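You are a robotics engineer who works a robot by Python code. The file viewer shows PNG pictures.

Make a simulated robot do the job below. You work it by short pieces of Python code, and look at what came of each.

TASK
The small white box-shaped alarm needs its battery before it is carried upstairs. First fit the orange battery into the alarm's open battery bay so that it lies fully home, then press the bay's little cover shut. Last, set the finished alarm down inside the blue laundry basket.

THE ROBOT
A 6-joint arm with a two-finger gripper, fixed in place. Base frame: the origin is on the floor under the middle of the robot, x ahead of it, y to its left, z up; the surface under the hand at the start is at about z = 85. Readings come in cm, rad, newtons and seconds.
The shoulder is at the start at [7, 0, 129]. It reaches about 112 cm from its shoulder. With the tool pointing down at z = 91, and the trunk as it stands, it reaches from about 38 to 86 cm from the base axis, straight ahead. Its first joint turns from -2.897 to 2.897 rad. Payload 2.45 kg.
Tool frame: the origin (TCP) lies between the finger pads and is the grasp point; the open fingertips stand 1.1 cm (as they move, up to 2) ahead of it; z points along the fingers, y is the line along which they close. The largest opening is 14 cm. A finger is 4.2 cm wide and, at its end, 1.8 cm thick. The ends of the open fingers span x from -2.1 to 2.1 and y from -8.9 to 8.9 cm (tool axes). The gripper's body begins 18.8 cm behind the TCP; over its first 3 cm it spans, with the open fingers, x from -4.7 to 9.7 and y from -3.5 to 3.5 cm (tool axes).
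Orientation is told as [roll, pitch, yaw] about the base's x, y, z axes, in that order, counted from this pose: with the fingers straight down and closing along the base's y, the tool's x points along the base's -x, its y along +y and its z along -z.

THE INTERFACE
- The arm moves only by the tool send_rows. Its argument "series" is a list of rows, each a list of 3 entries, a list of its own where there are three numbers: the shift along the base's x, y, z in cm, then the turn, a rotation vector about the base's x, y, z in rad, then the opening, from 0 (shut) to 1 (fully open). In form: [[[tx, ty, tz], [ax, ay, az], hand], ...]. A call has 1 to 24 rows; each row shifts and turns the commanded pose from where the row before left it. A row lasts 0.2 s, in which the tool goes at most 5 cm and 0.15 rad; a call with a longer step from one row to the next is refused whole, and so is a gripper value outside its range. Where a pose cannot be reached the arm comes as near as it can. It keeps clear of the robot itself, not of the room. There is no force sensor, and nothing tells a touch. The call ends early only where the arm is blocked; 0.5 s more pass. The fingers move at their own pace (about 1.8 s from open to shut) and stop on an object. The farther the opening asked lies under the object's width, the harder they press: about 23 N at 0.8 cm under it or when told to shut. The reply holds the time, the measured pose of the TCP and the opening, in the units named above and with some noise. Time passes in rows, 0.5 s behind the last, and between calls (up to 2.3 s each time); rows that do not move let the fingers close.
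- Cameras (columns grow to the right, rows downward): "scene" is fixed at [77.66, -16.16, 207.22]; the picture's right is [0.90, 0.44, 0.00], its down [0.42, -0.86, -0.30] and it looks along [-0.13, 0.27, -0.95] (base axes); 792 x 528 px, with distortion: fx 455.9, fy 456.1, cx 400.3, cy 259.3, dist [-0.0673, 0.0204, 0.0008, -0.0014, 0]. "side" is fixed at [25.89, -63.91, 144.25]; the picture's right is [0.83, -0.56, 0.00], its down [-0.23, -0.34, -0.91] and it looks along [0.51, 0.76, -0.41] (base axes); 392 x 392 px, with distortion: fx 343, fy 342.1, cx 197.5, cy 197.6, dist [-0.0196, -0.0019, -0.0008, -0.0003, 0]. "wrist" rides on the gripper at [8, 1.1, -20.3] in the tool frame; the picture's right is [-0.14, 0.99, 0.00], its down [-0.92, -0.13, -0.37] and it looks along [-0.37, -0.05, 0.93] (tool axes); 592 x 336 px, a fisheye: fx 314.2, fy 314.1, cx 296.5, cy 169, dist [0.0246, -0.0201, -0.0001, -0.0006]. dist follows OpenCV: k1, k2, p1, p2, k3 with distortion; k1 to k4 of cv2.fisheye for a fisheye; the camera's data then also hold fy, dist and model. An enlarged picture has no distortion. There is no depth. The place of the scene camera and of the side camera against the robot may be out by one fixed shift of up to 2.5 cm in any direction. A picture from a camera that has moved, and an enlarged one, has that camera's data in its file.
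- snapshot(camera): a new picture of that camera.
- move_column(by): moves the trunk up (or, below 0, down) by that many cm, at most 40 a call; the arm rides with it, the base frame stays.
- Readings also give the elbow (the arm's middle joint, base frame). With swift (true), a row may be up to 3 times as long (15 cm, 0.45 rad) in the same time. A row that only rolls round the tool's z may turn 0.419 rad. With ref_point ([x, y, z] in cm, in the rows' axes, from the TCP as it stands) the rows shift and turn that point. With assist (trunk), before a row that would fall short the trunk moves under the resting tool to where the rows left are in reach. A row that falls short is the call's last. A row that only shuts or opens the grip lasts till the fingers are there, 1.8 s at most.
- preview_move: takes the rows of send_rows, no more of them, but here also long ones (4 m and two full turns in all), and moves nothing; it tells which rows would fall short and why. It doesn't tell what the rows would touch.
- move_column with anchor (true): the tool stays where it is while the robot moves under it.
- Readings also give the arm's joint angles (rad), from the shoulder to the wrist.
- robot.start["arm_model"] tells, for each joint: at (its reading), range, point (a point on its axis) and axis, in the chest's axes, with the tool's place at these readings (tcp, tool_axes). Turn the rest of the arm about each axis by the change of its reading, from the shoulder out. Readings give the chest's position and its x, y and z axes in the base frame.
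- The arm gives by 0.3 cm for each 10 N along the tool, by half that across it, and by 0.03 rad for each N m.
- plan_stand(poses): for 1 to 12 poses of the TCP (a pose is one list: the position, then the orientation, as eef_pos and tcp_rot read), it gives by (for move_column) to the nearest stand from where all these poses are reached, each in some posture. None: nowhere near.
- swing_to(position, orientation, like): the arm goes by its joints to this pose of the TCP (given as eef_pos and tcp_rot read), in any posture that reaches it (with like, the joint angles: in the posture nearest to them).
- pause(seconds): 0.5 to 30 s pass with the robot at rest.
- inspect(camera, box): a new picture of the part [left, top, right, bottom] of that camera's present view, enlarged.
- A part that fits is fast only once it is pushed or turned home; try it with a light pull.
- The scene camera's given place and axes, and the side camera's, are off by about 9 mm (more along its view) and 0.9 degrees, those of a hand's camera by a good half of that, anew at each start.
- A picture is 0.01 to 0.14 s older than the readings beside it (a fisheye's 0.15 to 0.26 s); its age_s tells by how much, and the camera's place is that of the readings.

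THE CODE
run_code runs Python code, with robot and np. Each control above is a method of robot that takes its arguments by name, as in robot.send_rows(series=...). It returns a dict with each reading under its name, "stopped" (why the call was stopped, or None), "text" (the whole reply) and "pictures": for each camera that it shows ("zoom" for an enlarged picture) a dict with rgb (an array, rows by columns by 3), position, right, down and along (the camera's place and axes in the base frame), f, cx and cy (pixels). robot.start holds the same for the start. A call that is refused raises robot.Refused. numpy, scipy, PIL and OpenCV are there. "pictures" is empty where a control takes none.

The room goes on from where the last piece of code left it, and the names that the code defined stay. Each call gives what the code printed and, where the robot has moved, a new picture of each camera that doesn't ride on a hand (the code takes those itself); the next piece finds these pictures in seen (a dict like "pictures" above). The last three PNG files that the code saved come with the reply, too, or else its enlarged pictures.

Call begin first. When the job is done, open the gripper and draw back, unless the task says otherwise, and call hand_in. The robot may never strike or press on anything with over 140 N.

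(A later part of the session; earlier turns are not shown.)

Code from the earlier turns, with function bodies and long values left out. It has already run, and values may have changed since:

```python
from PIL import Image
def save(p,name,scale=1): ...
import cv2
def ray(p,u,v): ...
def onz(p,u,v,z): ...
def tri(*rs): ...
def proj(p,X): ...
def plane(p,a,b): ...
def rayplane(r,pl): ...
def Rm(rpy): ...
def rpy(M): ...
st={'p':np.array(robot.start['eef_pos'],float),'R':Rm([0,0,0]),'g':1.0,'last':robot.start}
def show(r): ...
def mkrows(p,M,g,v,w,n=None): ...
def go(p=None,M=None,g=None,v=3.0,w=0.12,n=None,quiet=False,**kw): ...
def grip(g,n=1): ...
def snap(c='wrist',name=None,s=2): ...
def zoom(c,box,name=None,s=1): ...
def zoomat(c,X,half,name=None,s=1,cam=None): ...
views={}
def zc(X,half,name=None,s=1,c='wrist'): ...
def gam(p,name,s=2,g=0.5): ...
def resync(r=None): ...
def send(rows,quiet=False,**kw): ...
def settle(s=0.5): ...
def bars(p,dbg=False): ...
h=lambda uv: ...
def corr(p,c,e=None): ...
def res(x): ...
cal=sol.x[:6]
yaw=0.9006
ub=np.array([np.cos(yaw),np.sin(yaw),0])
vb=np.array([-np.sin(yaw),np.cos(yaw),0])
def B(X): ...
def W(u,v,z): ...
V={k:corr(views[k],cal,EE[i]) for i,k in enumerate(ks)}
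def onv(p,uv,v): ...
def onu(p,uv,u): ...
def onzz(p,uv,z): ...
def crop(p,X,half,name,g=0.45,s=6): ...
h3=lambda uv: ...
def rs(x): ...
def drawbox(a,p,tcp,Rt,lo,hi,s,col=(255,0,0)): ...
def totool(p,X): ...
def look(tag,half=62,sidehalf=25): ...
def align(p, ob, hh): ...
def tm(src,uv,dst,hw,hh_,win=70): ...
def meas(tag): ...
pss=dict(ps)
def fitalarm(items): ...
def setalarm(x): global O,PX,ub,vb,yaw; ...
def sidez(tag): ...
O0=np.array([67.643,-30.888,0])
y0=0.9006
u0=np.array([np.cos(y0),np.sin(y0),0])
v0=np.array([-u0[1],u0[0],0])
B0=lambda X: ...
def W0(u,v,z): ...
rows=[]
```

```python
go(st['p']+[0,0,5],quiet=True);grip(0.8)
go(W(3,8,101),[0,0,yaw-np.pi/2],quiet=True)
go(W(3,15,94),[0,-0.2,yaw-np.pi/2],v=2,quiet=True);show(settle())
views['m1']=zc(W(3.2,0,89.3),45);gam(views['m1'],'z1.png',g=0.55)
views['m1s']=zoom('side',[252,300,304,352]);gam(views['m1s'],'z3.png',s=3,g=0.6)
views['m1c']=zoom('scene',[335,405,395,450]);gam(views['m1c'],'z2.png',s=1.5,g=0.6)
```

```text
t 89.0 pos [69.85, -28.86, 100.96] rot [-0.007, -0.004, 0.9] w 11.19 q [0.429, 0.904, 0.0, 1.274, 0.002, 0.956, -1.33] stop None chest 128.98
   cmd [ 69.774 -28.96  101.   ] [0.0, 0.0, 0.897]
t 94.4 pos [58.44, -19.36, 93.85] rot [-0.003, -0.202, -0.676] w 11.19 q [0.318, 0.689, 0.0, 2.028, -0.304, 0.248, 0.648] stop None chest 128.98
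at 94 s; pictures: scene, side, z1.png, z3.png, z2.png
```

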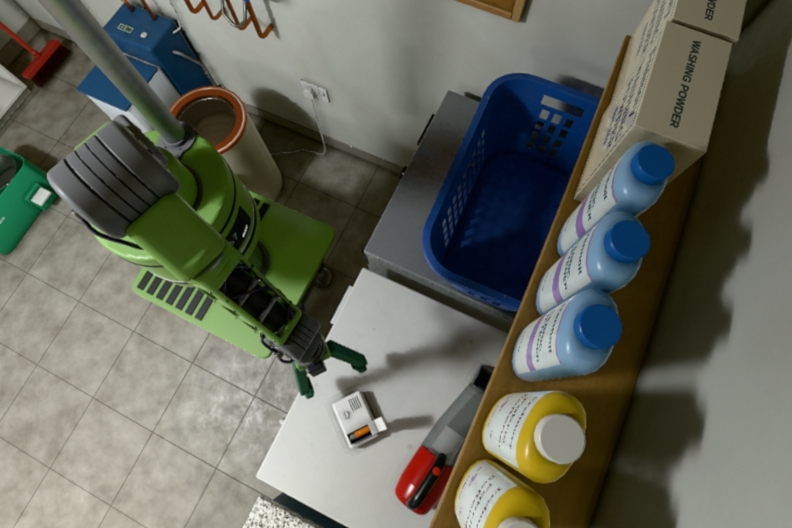

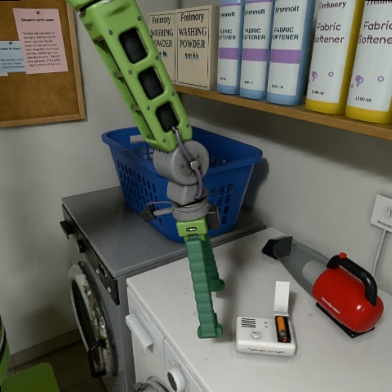

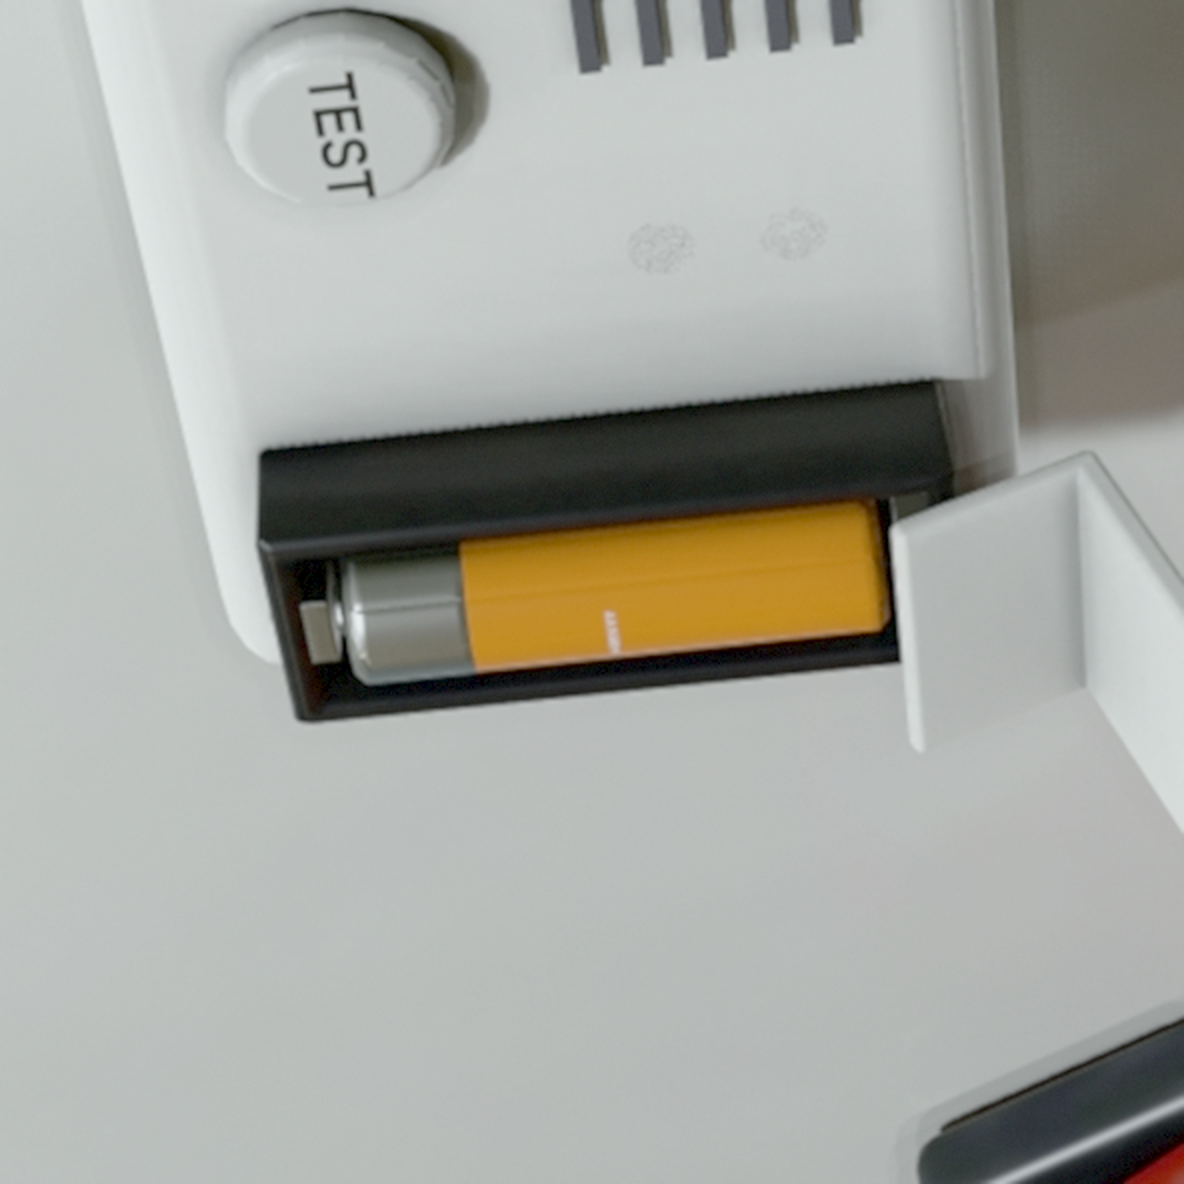

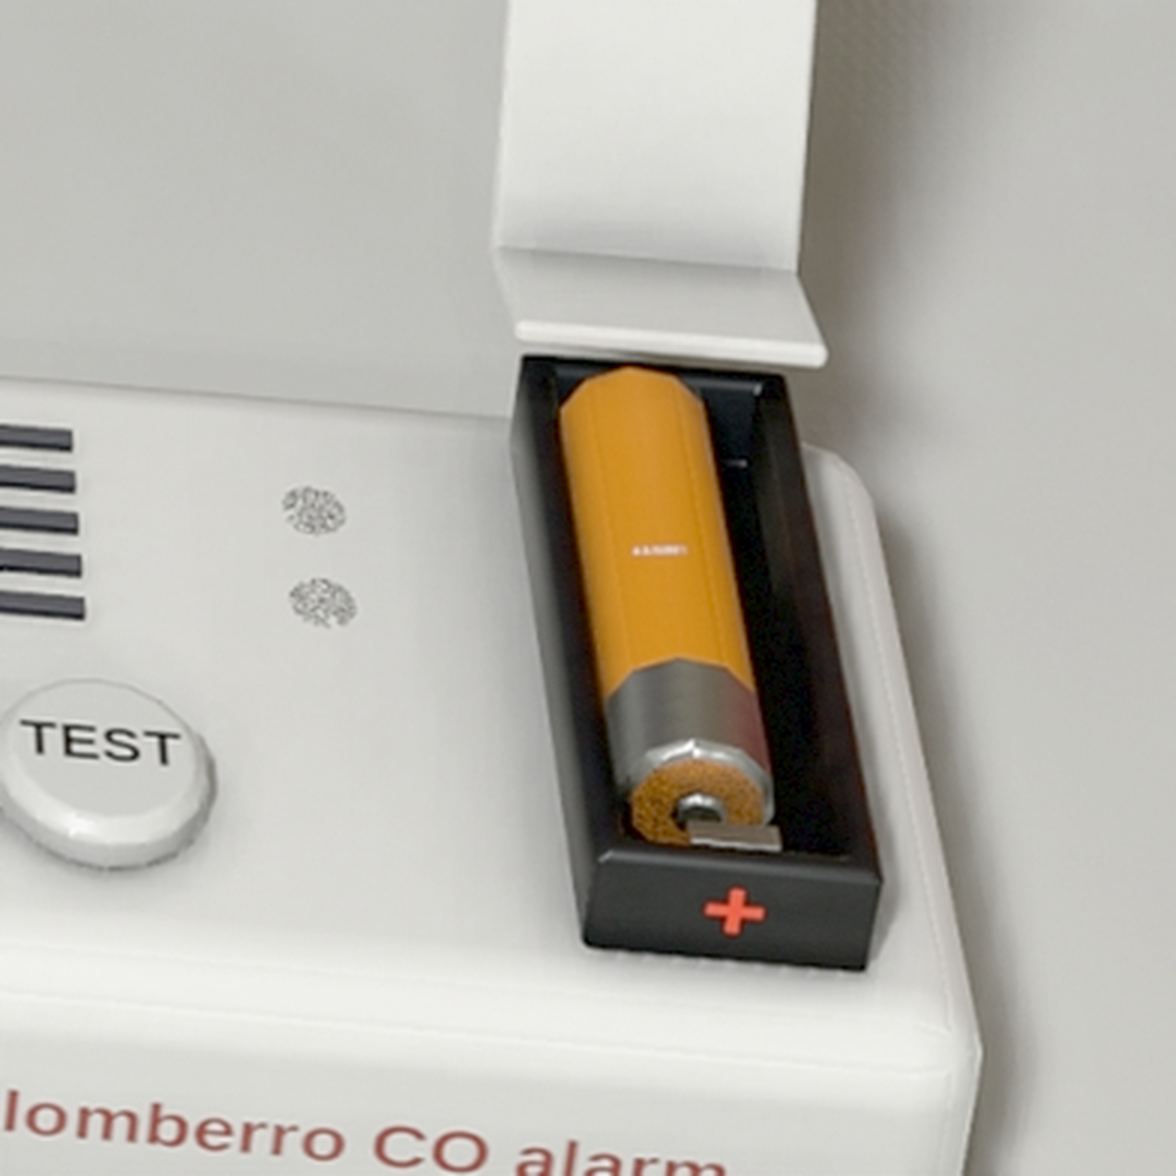

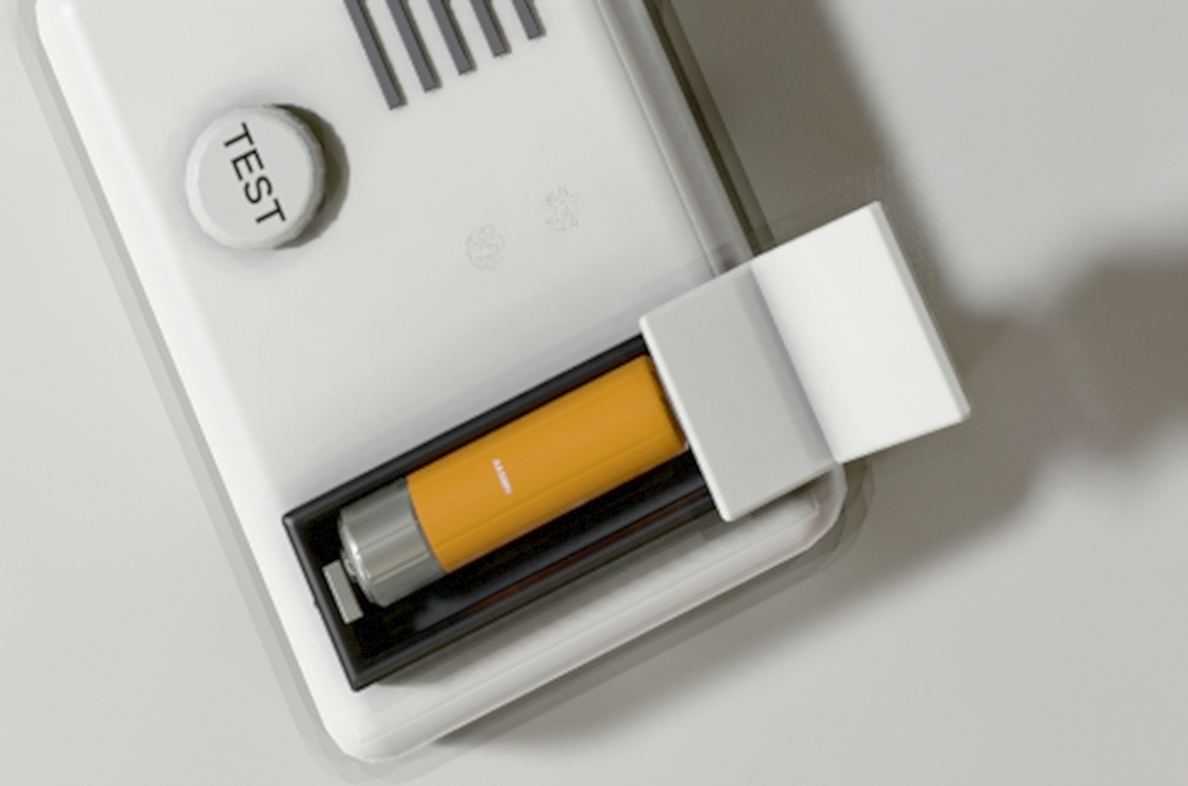

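```python
x=fitalarm([(pss,dict(PC=(734,835),PT=(601,857),PO=(877,877),G1b=(72,439),G5b=(85,607),FT=(517,331),FO=(826,352)),h3)]);setalarm(x)
pm=align(corr(views['m1'],cal),dict(PC=(320,632),PT=(262,545),PO=(299,718),FT=(897,528),FO=(918,750),G1b=(846,41),G5b=(592,70)),h)
X,e=tri(ray(pm,*h((612,633))),ray(pss,*h3((660,549))));print('text',B(X),e)
X,e=tri(ray(pm,*h((333,612))),ray(pss,*h3((701,818))));print('nub',B(X),e)
X,e=tri(ray(pm,*h((320,632))),ray(pss,*h3((734,835))));print('PC',B(X),e)
# tangent lines of battery top in side view m1
for uv in ((380,683),(474,672),(870,633)):
    o,d=ray(pm,*h(uv));o=B(o);d=np.array([d@ub,d@vb,d[2]]);n=np.array([d[2],-d[1]]);n/=np.linalg.norm(n)
    # axis at v=0.29: z so that distance to ray = 0.7
    print(uv,[ (s*0.7-n[0]*(0.29-o[1]))/n[1]+o[2] for s in (1,-1)])
print('rear rim',onv(pm,(953,485),1.27),'rear bottom',onv(pm,(940,381),1.27),'front bottom',onv(pm,(262,452),1.27))
print('side floor line',B(rayplane(ray(pss,*h3((735,463))),(W(6.15,0,0),ub))),'rear rim inner',B(rayplane(ray(pss,*h3((745,387))),(W(6.15,0,0),ub))))
crop(pm,W(0.6,0,89.3),50,'z1.png',0.45,10)
crop(pm,W(5.8,0.3,89.3),60,'z2.png',0.45,9)
```

```text
alarm [ 68.278 -31.388   0.897] res [ 0.185 -0.514  0.498 -1.187  0.634  0.008 -0.994 -0.044 -1.131 -0.348
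  0.918  0.438 -0.206  1.727]
shift [-0.166 -0.04 ] res [-0.062 -0.114  0.387  0.597  0.663  1.528 -0.845  2.857 -2.298 -2.425
  0.733 -1.208  1.335 -1.18 ]
text [ 3.123  0.417 90.019] [0.0027960308006106625, 0.002796030800601806]
nub [ 0.521  0.284 89.328] [0.010707208682901023, 0.0107072086828819]
PC [ 0.359  0.006 89.316] [0.008115895136015345, 0.008115895136008468]
(380, 683) [np.float64(91.1099402964101), np.float64(89.30973365637968)]
(474, 672) [np.float64(91.0956257374974), np.float64(89.29495836367435)]
(870, 633) [np.float64(91.11574230432052), np.float64(89.31572235771215)]
rear rim [ 6.377  1.27  89.463] rear bottom [ 6.438  1.27  88.212] front bottom [-0.007  1.27  88.194]
side floor line [ 6.15  -0.879 88.33 ] rear rim inner [ 6.15  -0.862 89.307]
at 94 s; pictures: z1.png, z2.png
```

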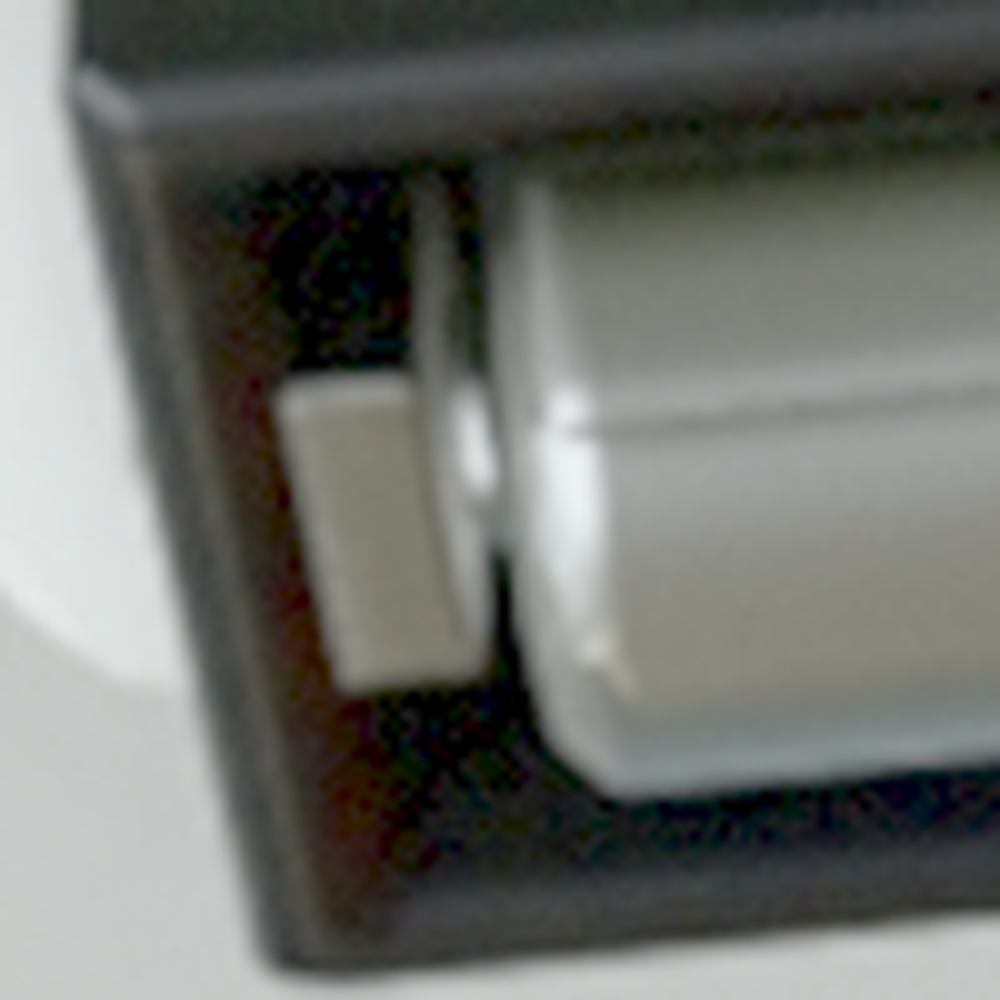

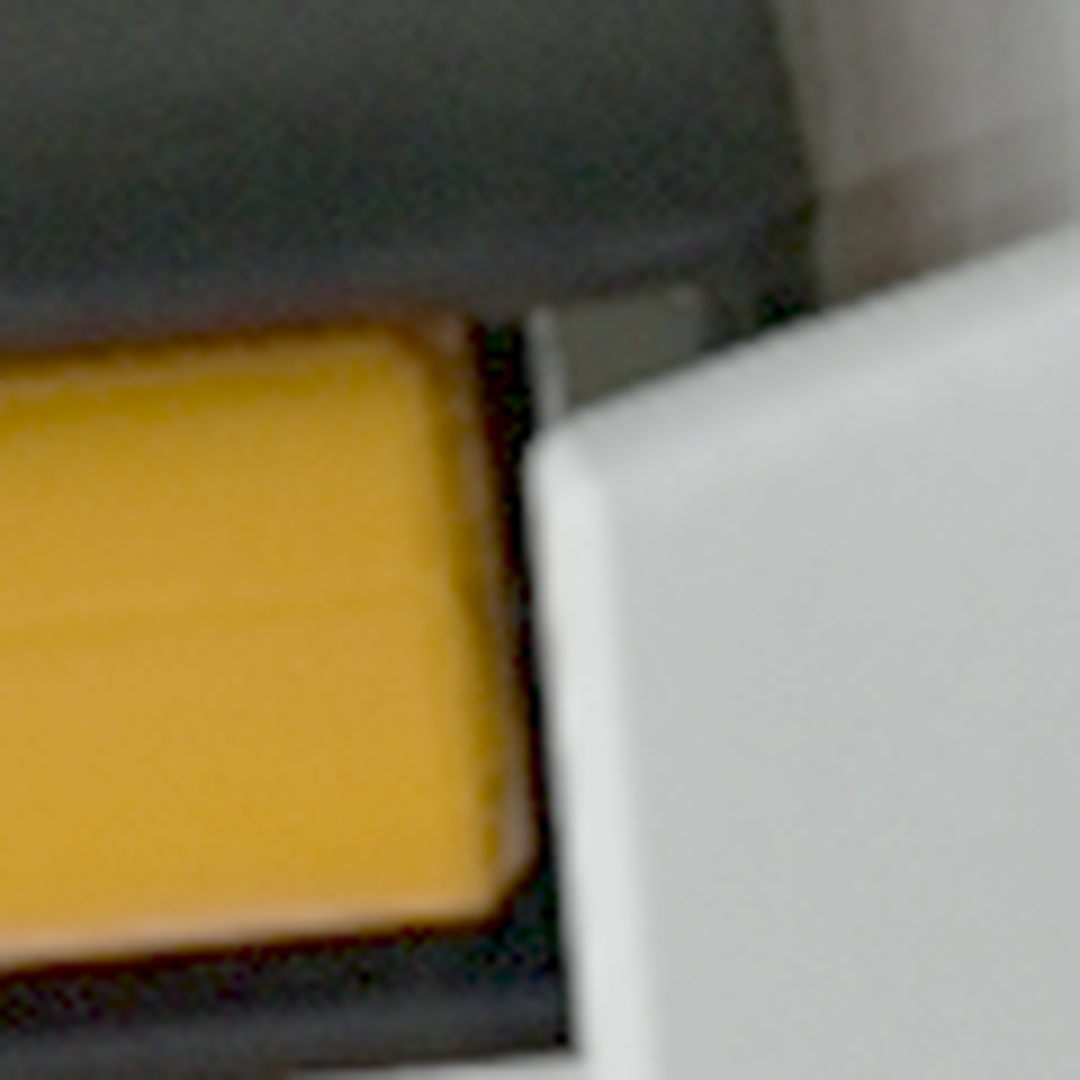

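```python
go(W(3,8,101),[0,0,yaw-np.pi/2],v=2,quiet=True)
go(W(2.0,0,101),[0,0,yaw],quiet=True);grip(0.0)
go(W(2.85,0.15,95),v=1.5,quiet=True)
go(W(2.85,0.15,92.6),v=0.5,quiet=True)
def sidez(tag):
    views[tag]=zoom('side',[252,300,304,352]);uv,s=tm(views['m1s'],h3((701,790)),views[tag],20,12,25);u2,s2_=tm(views['m1s'],h3((734,912)),views[tag],18,12,25)
    a=u2-h3((734,912));d=uv-h3((701,790))-a
    return 'batt v %.2f dz %.2f (score %.2f) alarm px %s'%(0.28-d[0]/38,-d[1]/27,s,a)
for z in (92.2,92.0):
    r=go([st['p'][0],st['p'][1],z],v=0.1,quiet=True);print(z,B(r['eef_pos']),r['tcp_rot'],r['width'],sidez('k'))
p=look('k3')
```

```text
t 101.2 pos [69.75, -29.66, 100.95] rot [0.0, -0.004, 0.891] w 0.0 q [0.443, 0.915, 0.0, 1.251, 0.003, 0.976, -1.339] stop None chest 128.98
   cmd [ 69.525 -29.824 101.   ] [0.0, 0.0, 0.897]
92.2 [ 3.142  0.163 92.29 ] [0.0, -0.004, 0.891] 0.0 batt v 0.28 dz 0.00 (score 1.00) alarm px [-0.     0.011]
92.0 [ 3.123  0.123 92.04 ] [0.0, -0.004, 0.891] 0.0 batt v 0.27 dz 0.00 (score 0.93) alarm px [0.002 0.016]
at 106 s; pictures: scene, side, z2.png, z3.png
```

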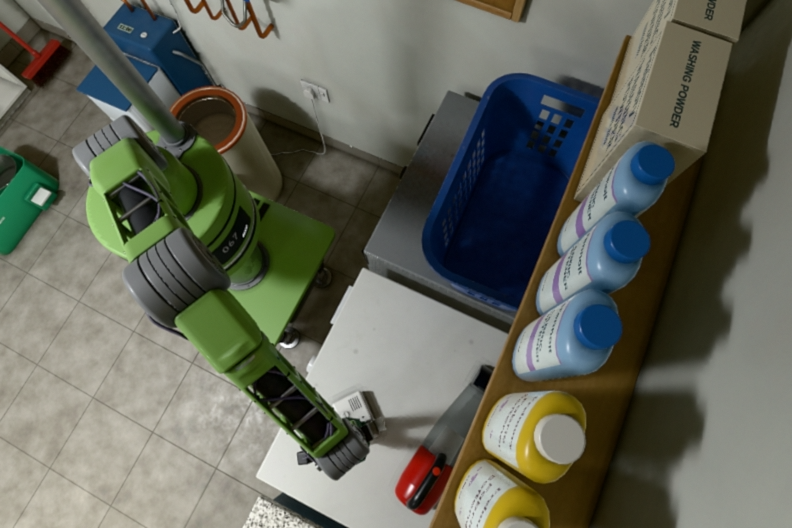

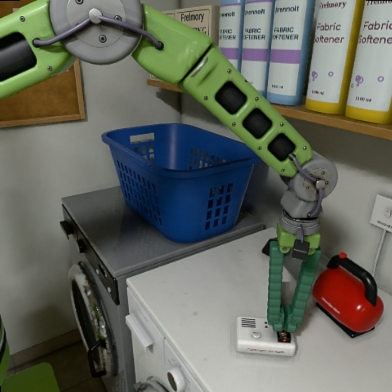

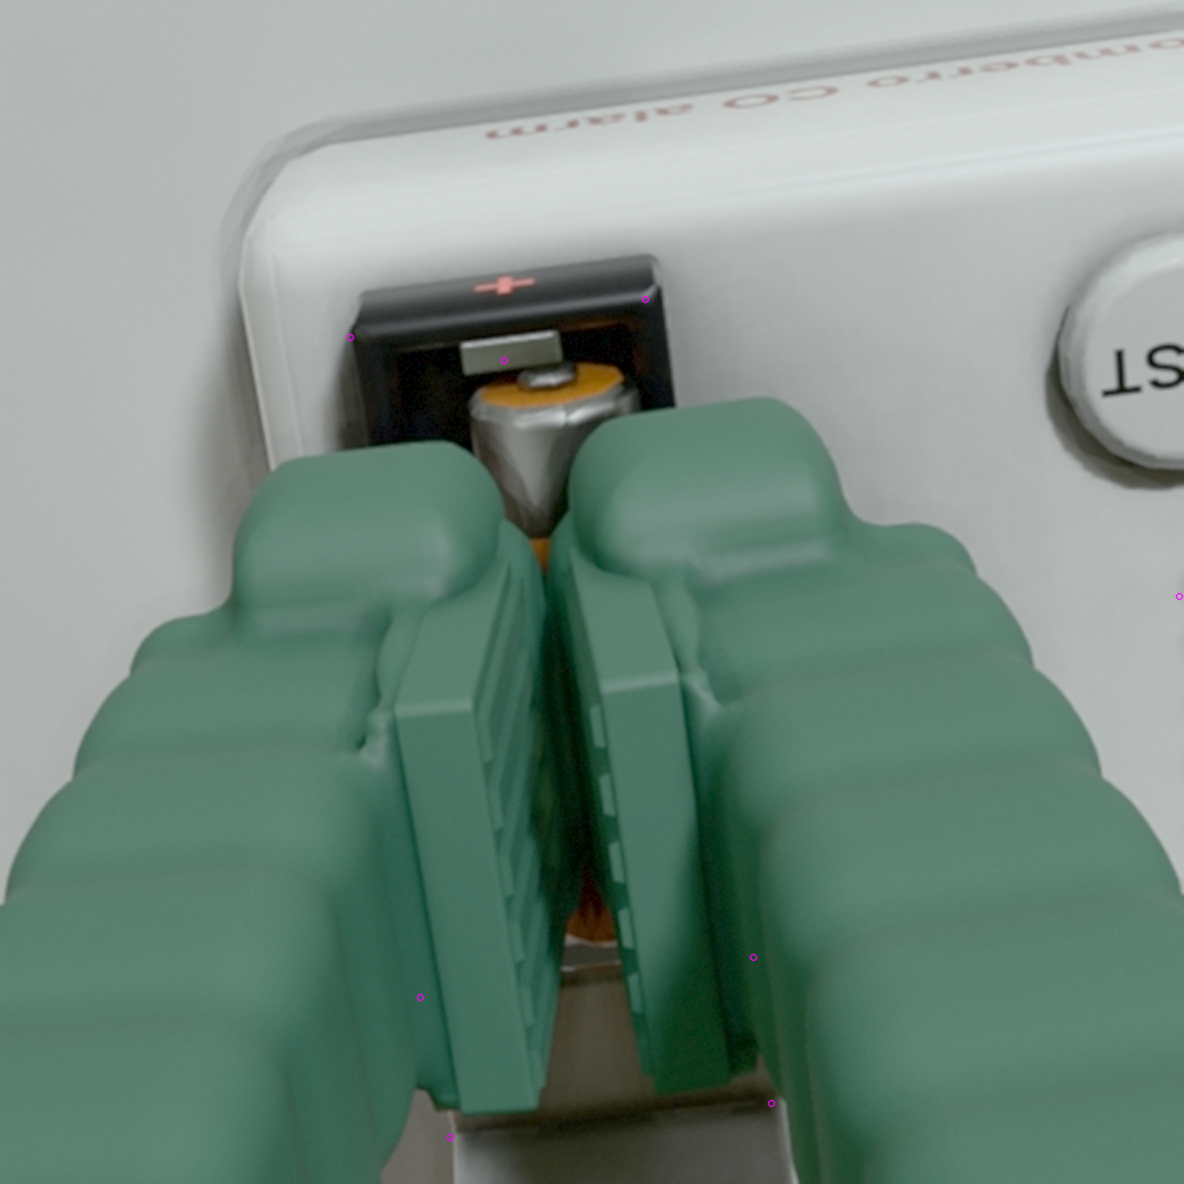

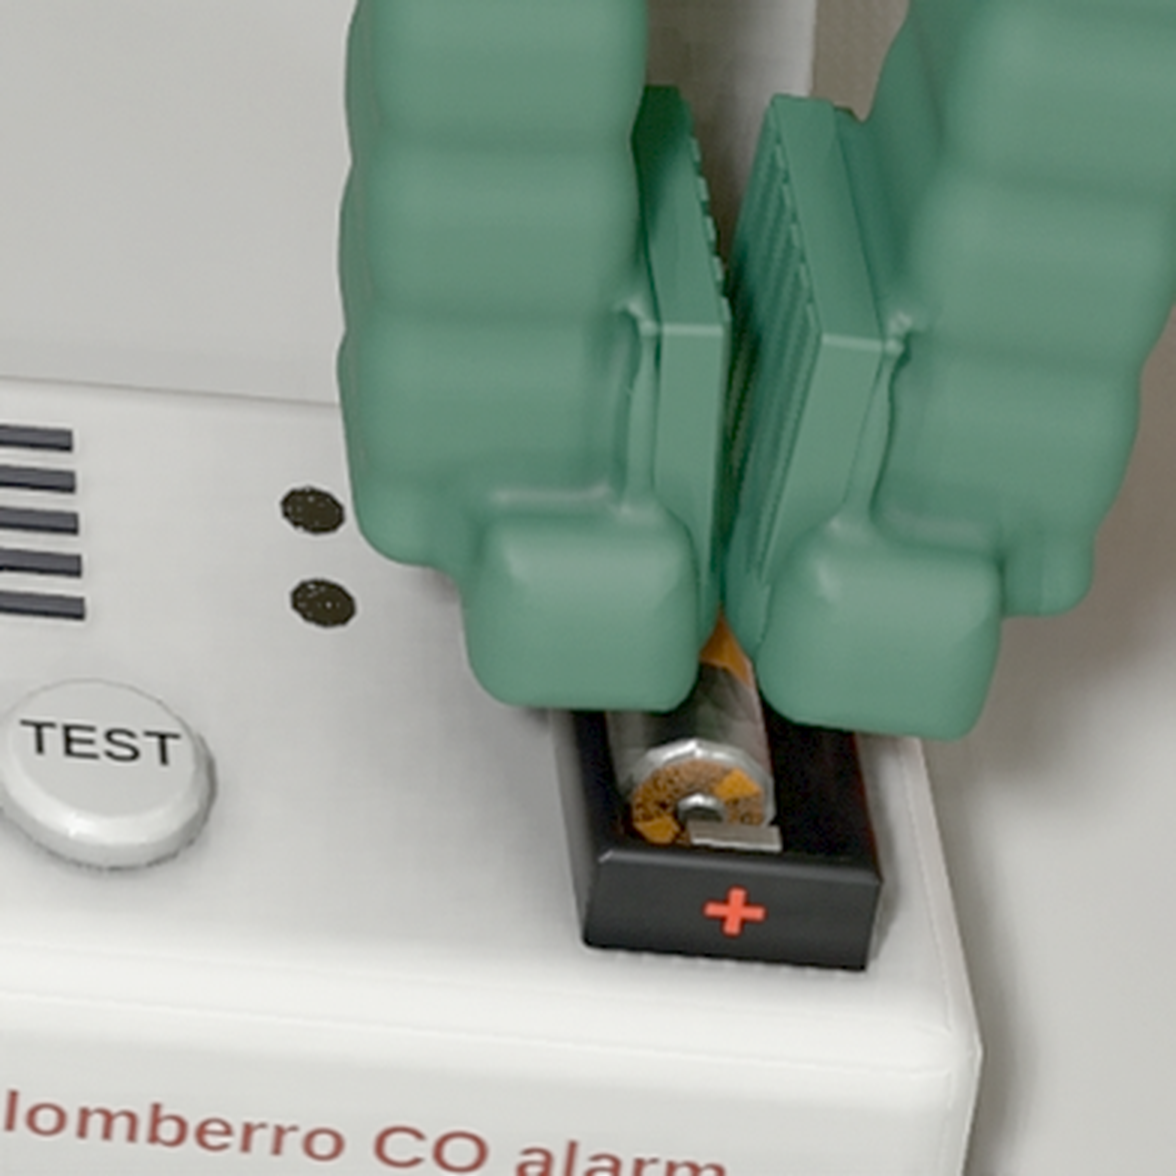

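```python
r=go(st['p']+[0,0,-0.15],v=0.05,quiet=True);print(B(st['p']),B(r['eef_pos']),sidez('k'))
for i in range(2):
    r=go(st['p']-vb*0.1,v=0.05,quiet=True);print(B(st['p']),B(r['eef_pos']),sidez('k'))
p=look('k4')
```

```text
[ 2.85  0.15 91.85] [ 3.118  0.144 92.01 ] batt v 0.28 dz -0.00 (score 0.96) alarm px [0.023 0.039]
[ 2.85  0.05 91.85] [ 3.112  0.088 92.01 ] batt v 0.25 dz -0.01 (score 0.96) alarm px [0.145 0.097]
[ 2.85 -0.05 91.85] [ 3.121 -0.084 91.91 ] batt v -0.09 dz -0.03 (score 0.82) alarm px [0.484 0.062]
at 108 s; pictures: scene, side, z2.png, z3.png
```

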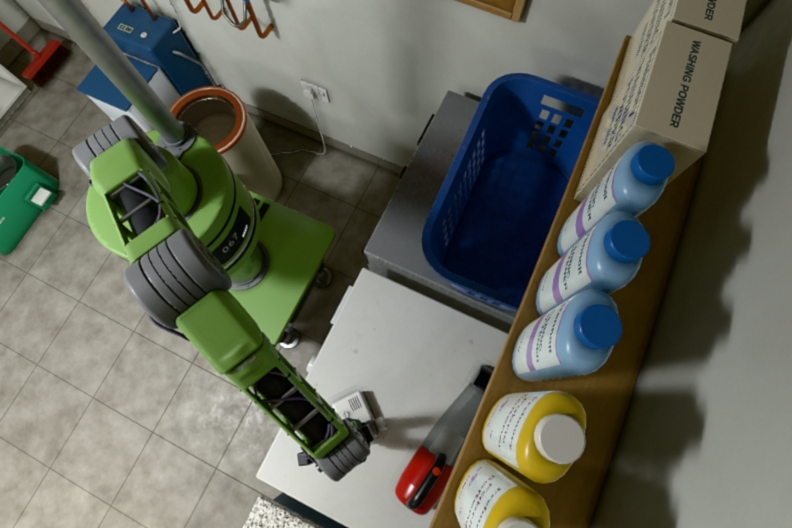

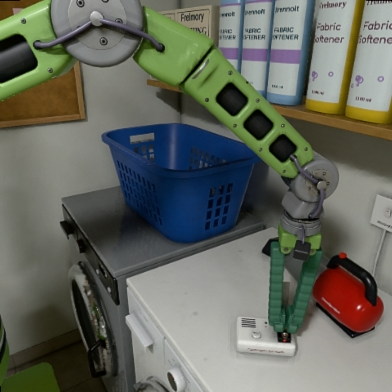

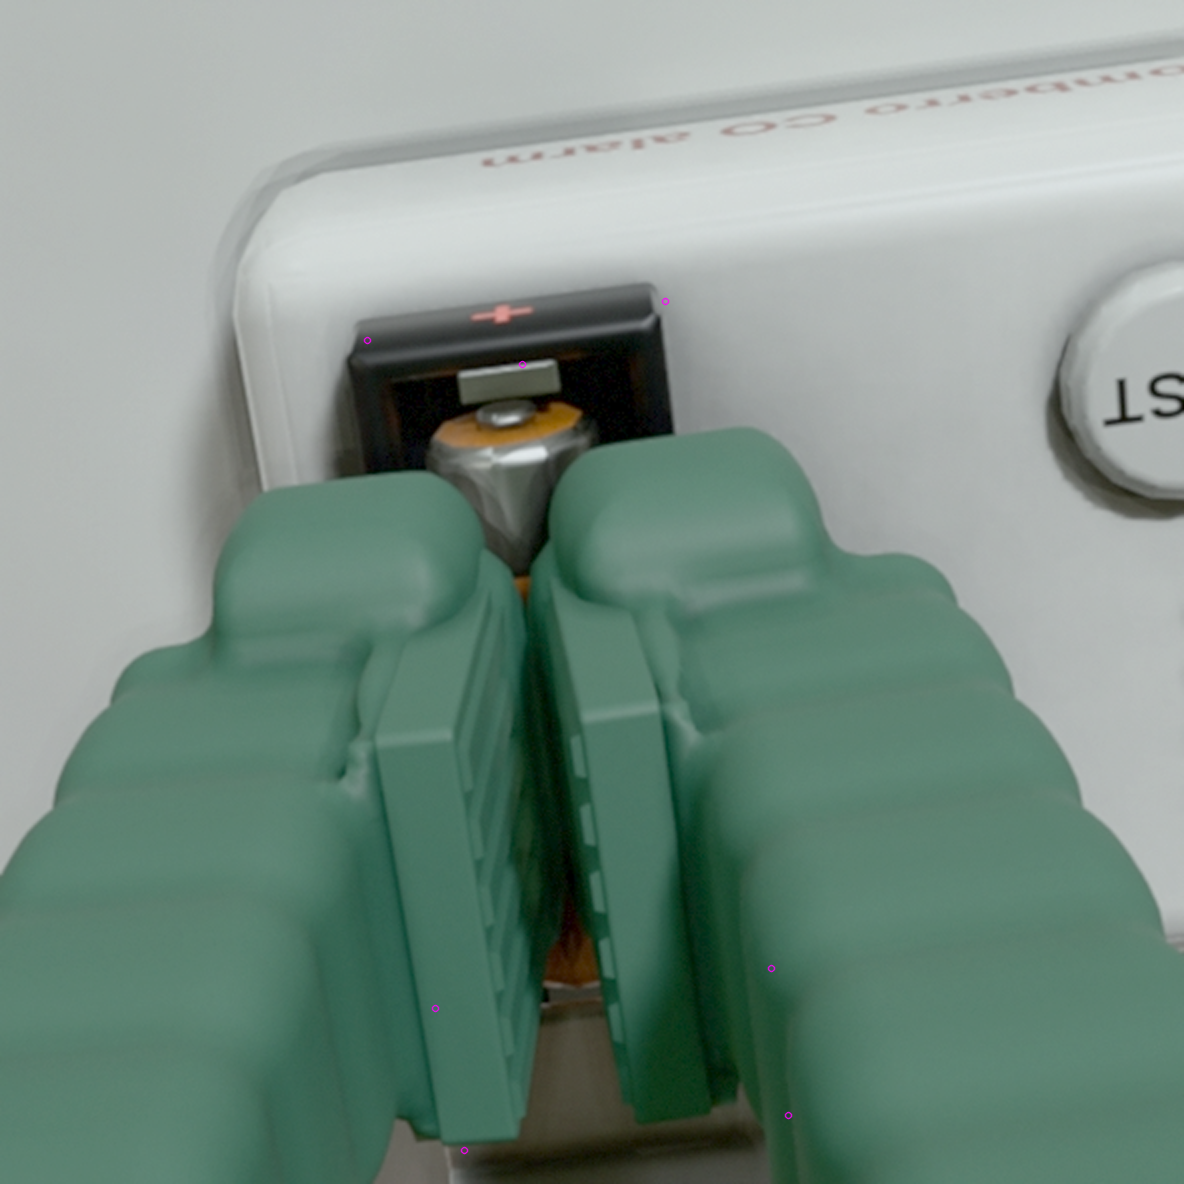

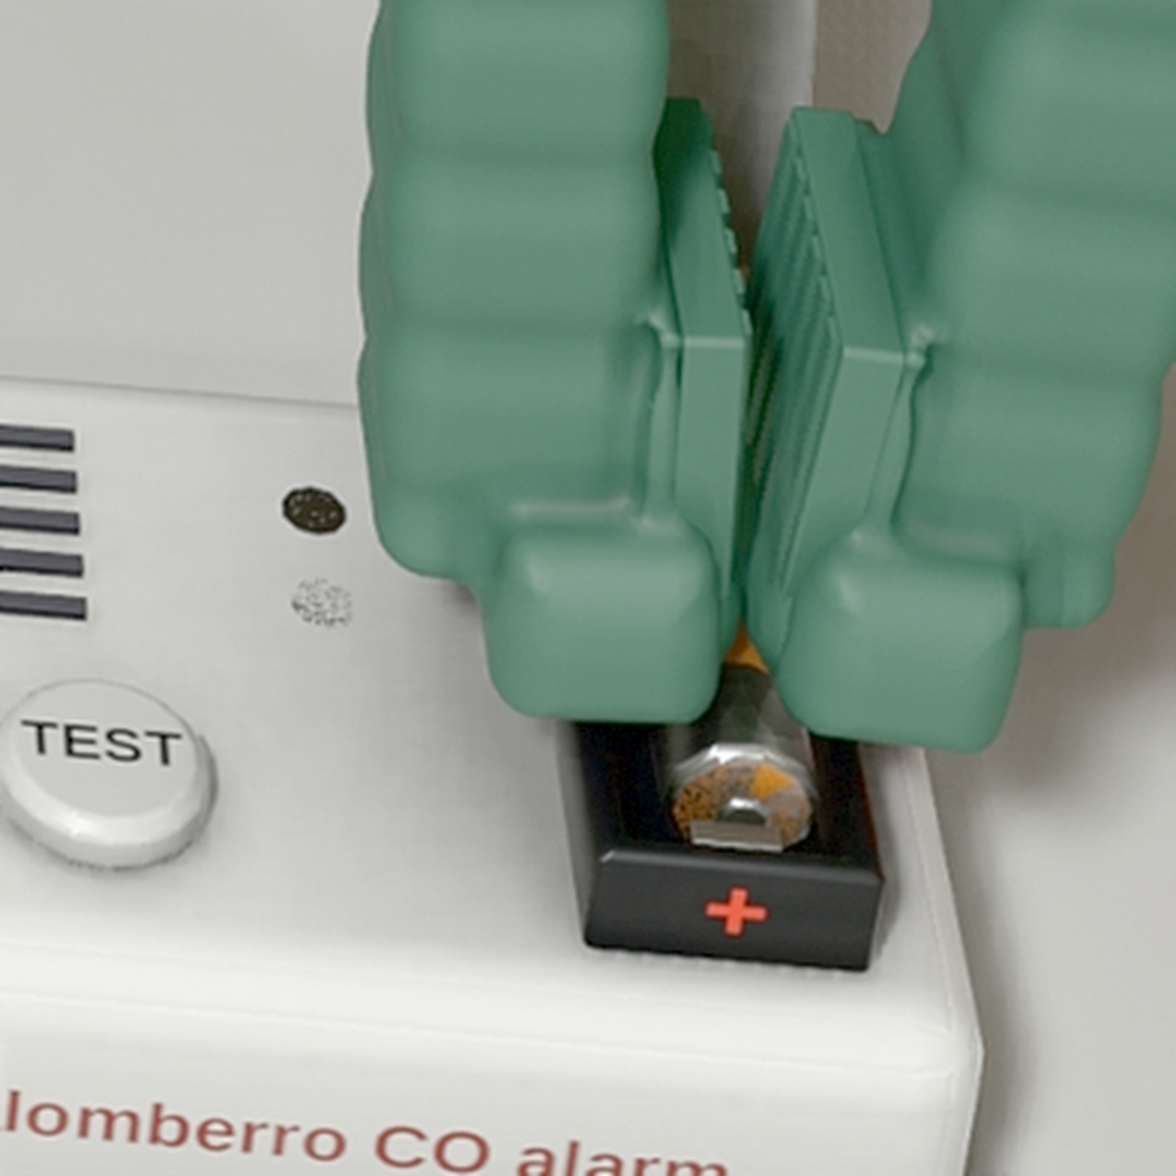

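```python
for z in (91.55,91.25,90.95,90.65):
    q=st['p']+vb*0.04;q[2]=z
    r=go(q,v=0.06,quiet=True);s=sidez('k');print(B(st['p']),B(r['eef_pos']),r['width'],s)
    if float(s.split('dz ')[1].split()[0])<-0.15: break
p=look('k5')
```

```text
[ 2.85 -0.01 91.55] [ 3.113 -0.09  91.88 ] 0.0 batt v -0.10 dz -0.05 (score 0.81) alarm px [0.616 0.105]
t 110.7 pos [70.26, -29.01, 91.87] rot [-0.002, -0.004, 0.893] w 0.0 q [0.431, 1.051, 0.0, 1.244, 0.003, 0.843, -1.328] stop None chest 129.09
   cmd [ 70.032 -29.141  91.25 ] [0.0, 0.0, 0.897]
[ 2.85  0.03 91.25] [ 3.095 -0.066 91.87 ] 0.0 batt v -0.10 dz -0.06 (score 0.81) alarm px [0.754 0.24 ]
t 112.0 pos [70.13, -29.09, 91.76] rot [-0.004, -0.004, 0.893] w 0.0 q [0.431, 1.052, 0.0, 1.243, 0.003, 0.841, -1.328] stop None chest 129.07
   cmd [ 70.001 -29.116  90.95 ] [0.0, 0.0, 0.897]
[ 2.85  0.07 90.95] [ 2.951 -0.015 91.76 ] 0.0 batt v -0.10 dz -0.07 (score 0.82) alarm px [0.812 0.311]
t 113.3 pos [70.11, -29.11, 91.75] rot [-0.007, -0.005, 0.893] w 0.0 q [0.433, 1.052, 0.0, 1.244, 0.005, 0.838, -1.33] stop None chest 129.07
   cmd [ 69.97  -29.091  90.65 ] [0.0, 0.0, 0.897]
[ 2.85  0.11 90.65] [ 2.923 -0.011 91.75 ] 0.0 batt v -0.12 dz -0.10 (score 0.83) alarm px [0.886 0.532]
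at 113 s; pictures: scene, side, z2.png, z3.png
```

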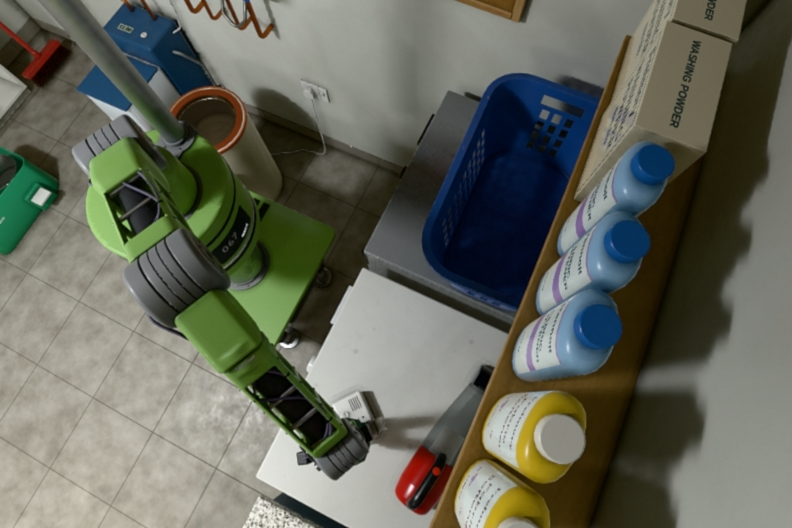

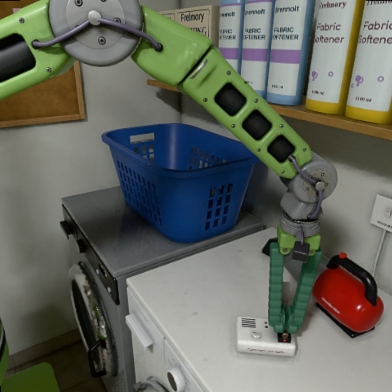

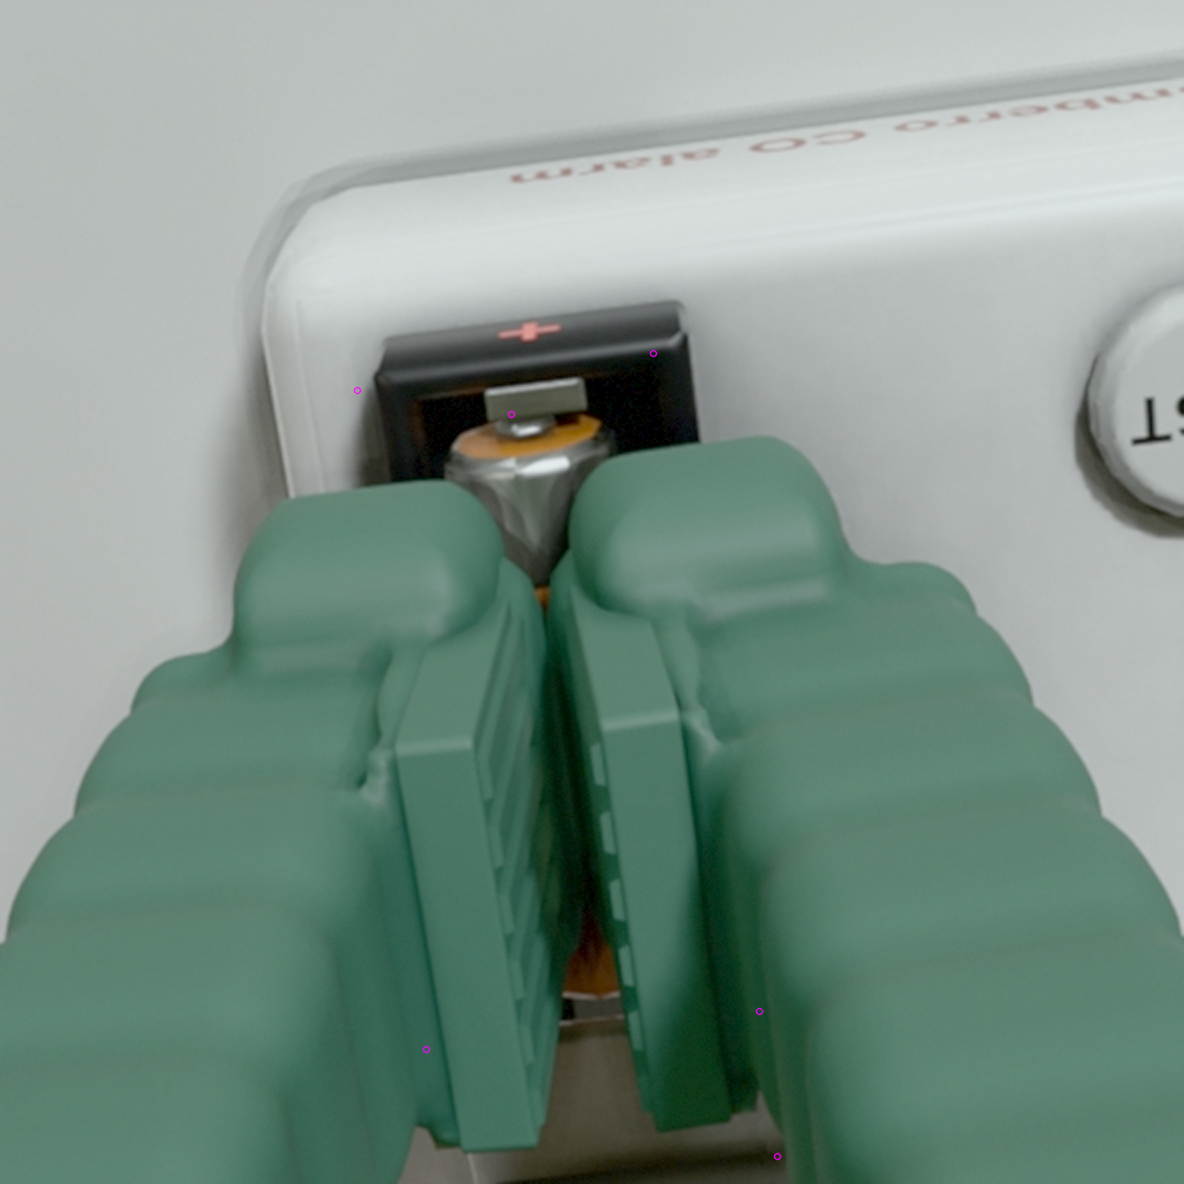

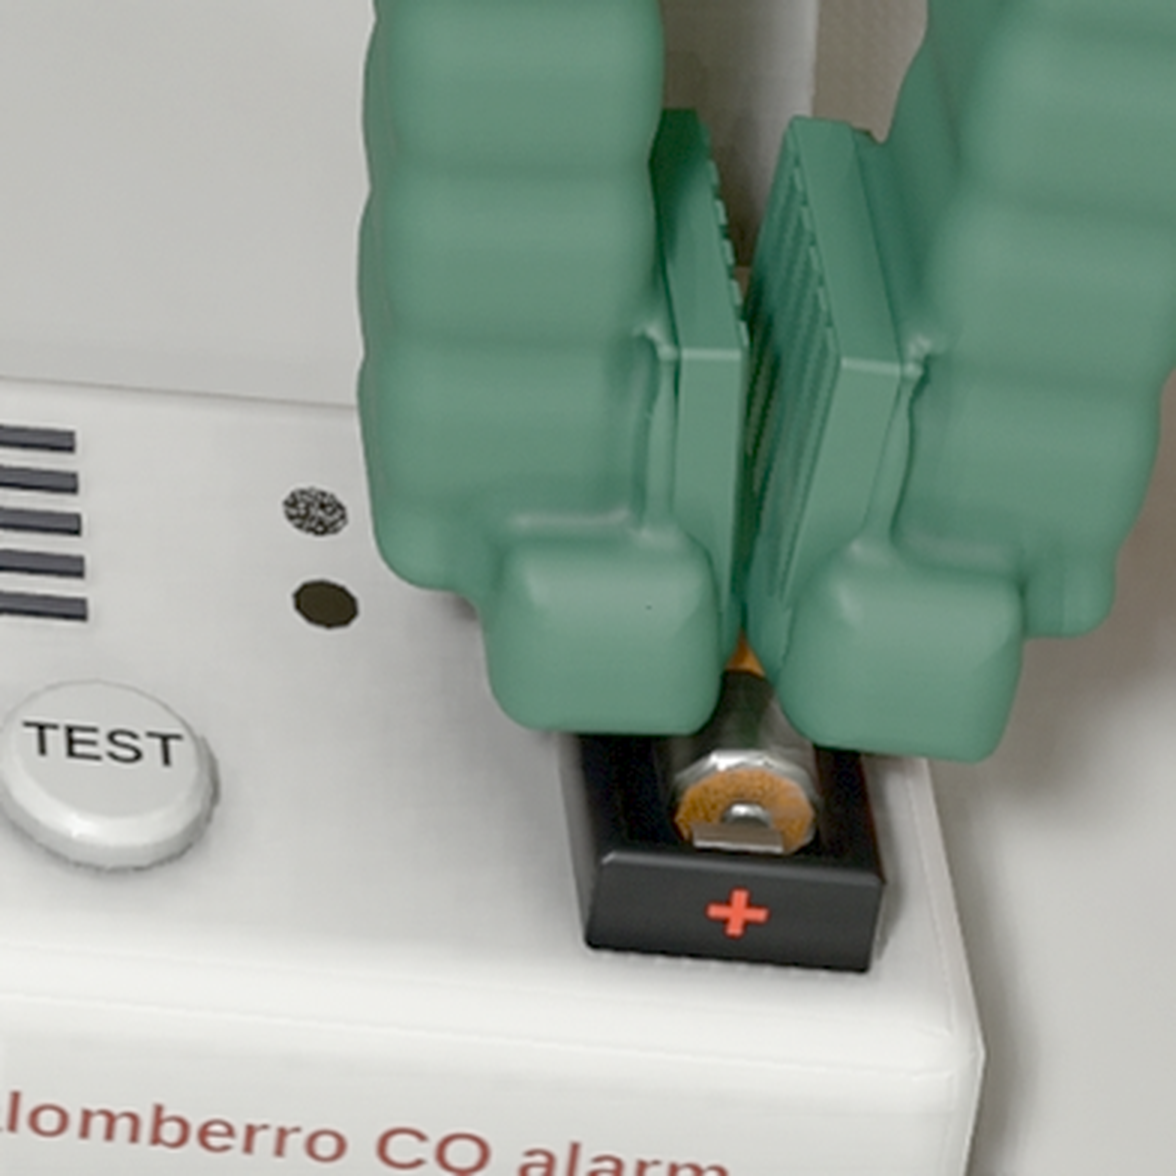

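```python
go(st['p']+[0,0,1.6]-vb*0.15,v=0.15,quiet=True);go(st['p']+[0,0,3],v=1,quiet=True);print(sidez('k'))
for nm,uv in dict(ftop=(897,530),fbot=(893,520),outer=(1088,453),inner=(1078,480)).items(): print(nm,onv(pm,uv,1.47))
def B_(X): return B0(X)
for nm,uv in dict(ftop=(530,642),fbot=(526,636),outer=(637,633),inner=(624,641),top_in=(786,948),top_out=(793,944)).items(): print('e',nm,B0(rayplane(ray(V['e'],*h(uv)),(W0(0,1.47,0),v0))))
print('body rear',onzz(pm,(1014,400),87.0),onzz(pm,(985,376),88.2))
grip(0.4);settle()
views['n1']=zc(W(3,0,89.3),45);gam(views['n1'],'z2.png',g=0.5)
gam(views['k'],'z3.png',s=3,g=0.5)
```

```text
batt v -0.11 dz -0.16 (score 0.85) alarm px [1.014 1.765]
ftop [ 5.794  1.47  90.079]
fbot [ 5.774  1.47  89.962]
outer [ 7.617  1.47  89.432]
inner [ 7.475  1.47  89.729]
e ftop [ 5.763  1.47  90.085]
e fbot [ 5.695  1.47  89.947]
e outer [ 7.687  1.47  89.447]
e inner [ 7.44   1.47  89.706]
e top_in [ 9.741  1.47  96.264]
e top_out [ 9.865  1.47  96.166]
body rear [ 7.258 -0.439 87.   ] [ 6.863  1.259 88.2  ]
t 118.1 pos [70.04, -29.08, 95.22] rot [0.002, -0.003, 0.894] w 5.65 q [0.433, 0.997, 0.0, 1.255, 0.003, 0.89, -1.33] stop None chest 129.07
   cmd [ 70.087 -29.185  95.25 ] [0.0, 0.0, 0.897]
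at 119 s; pictures: scene, side, z2.png, z3.png
```

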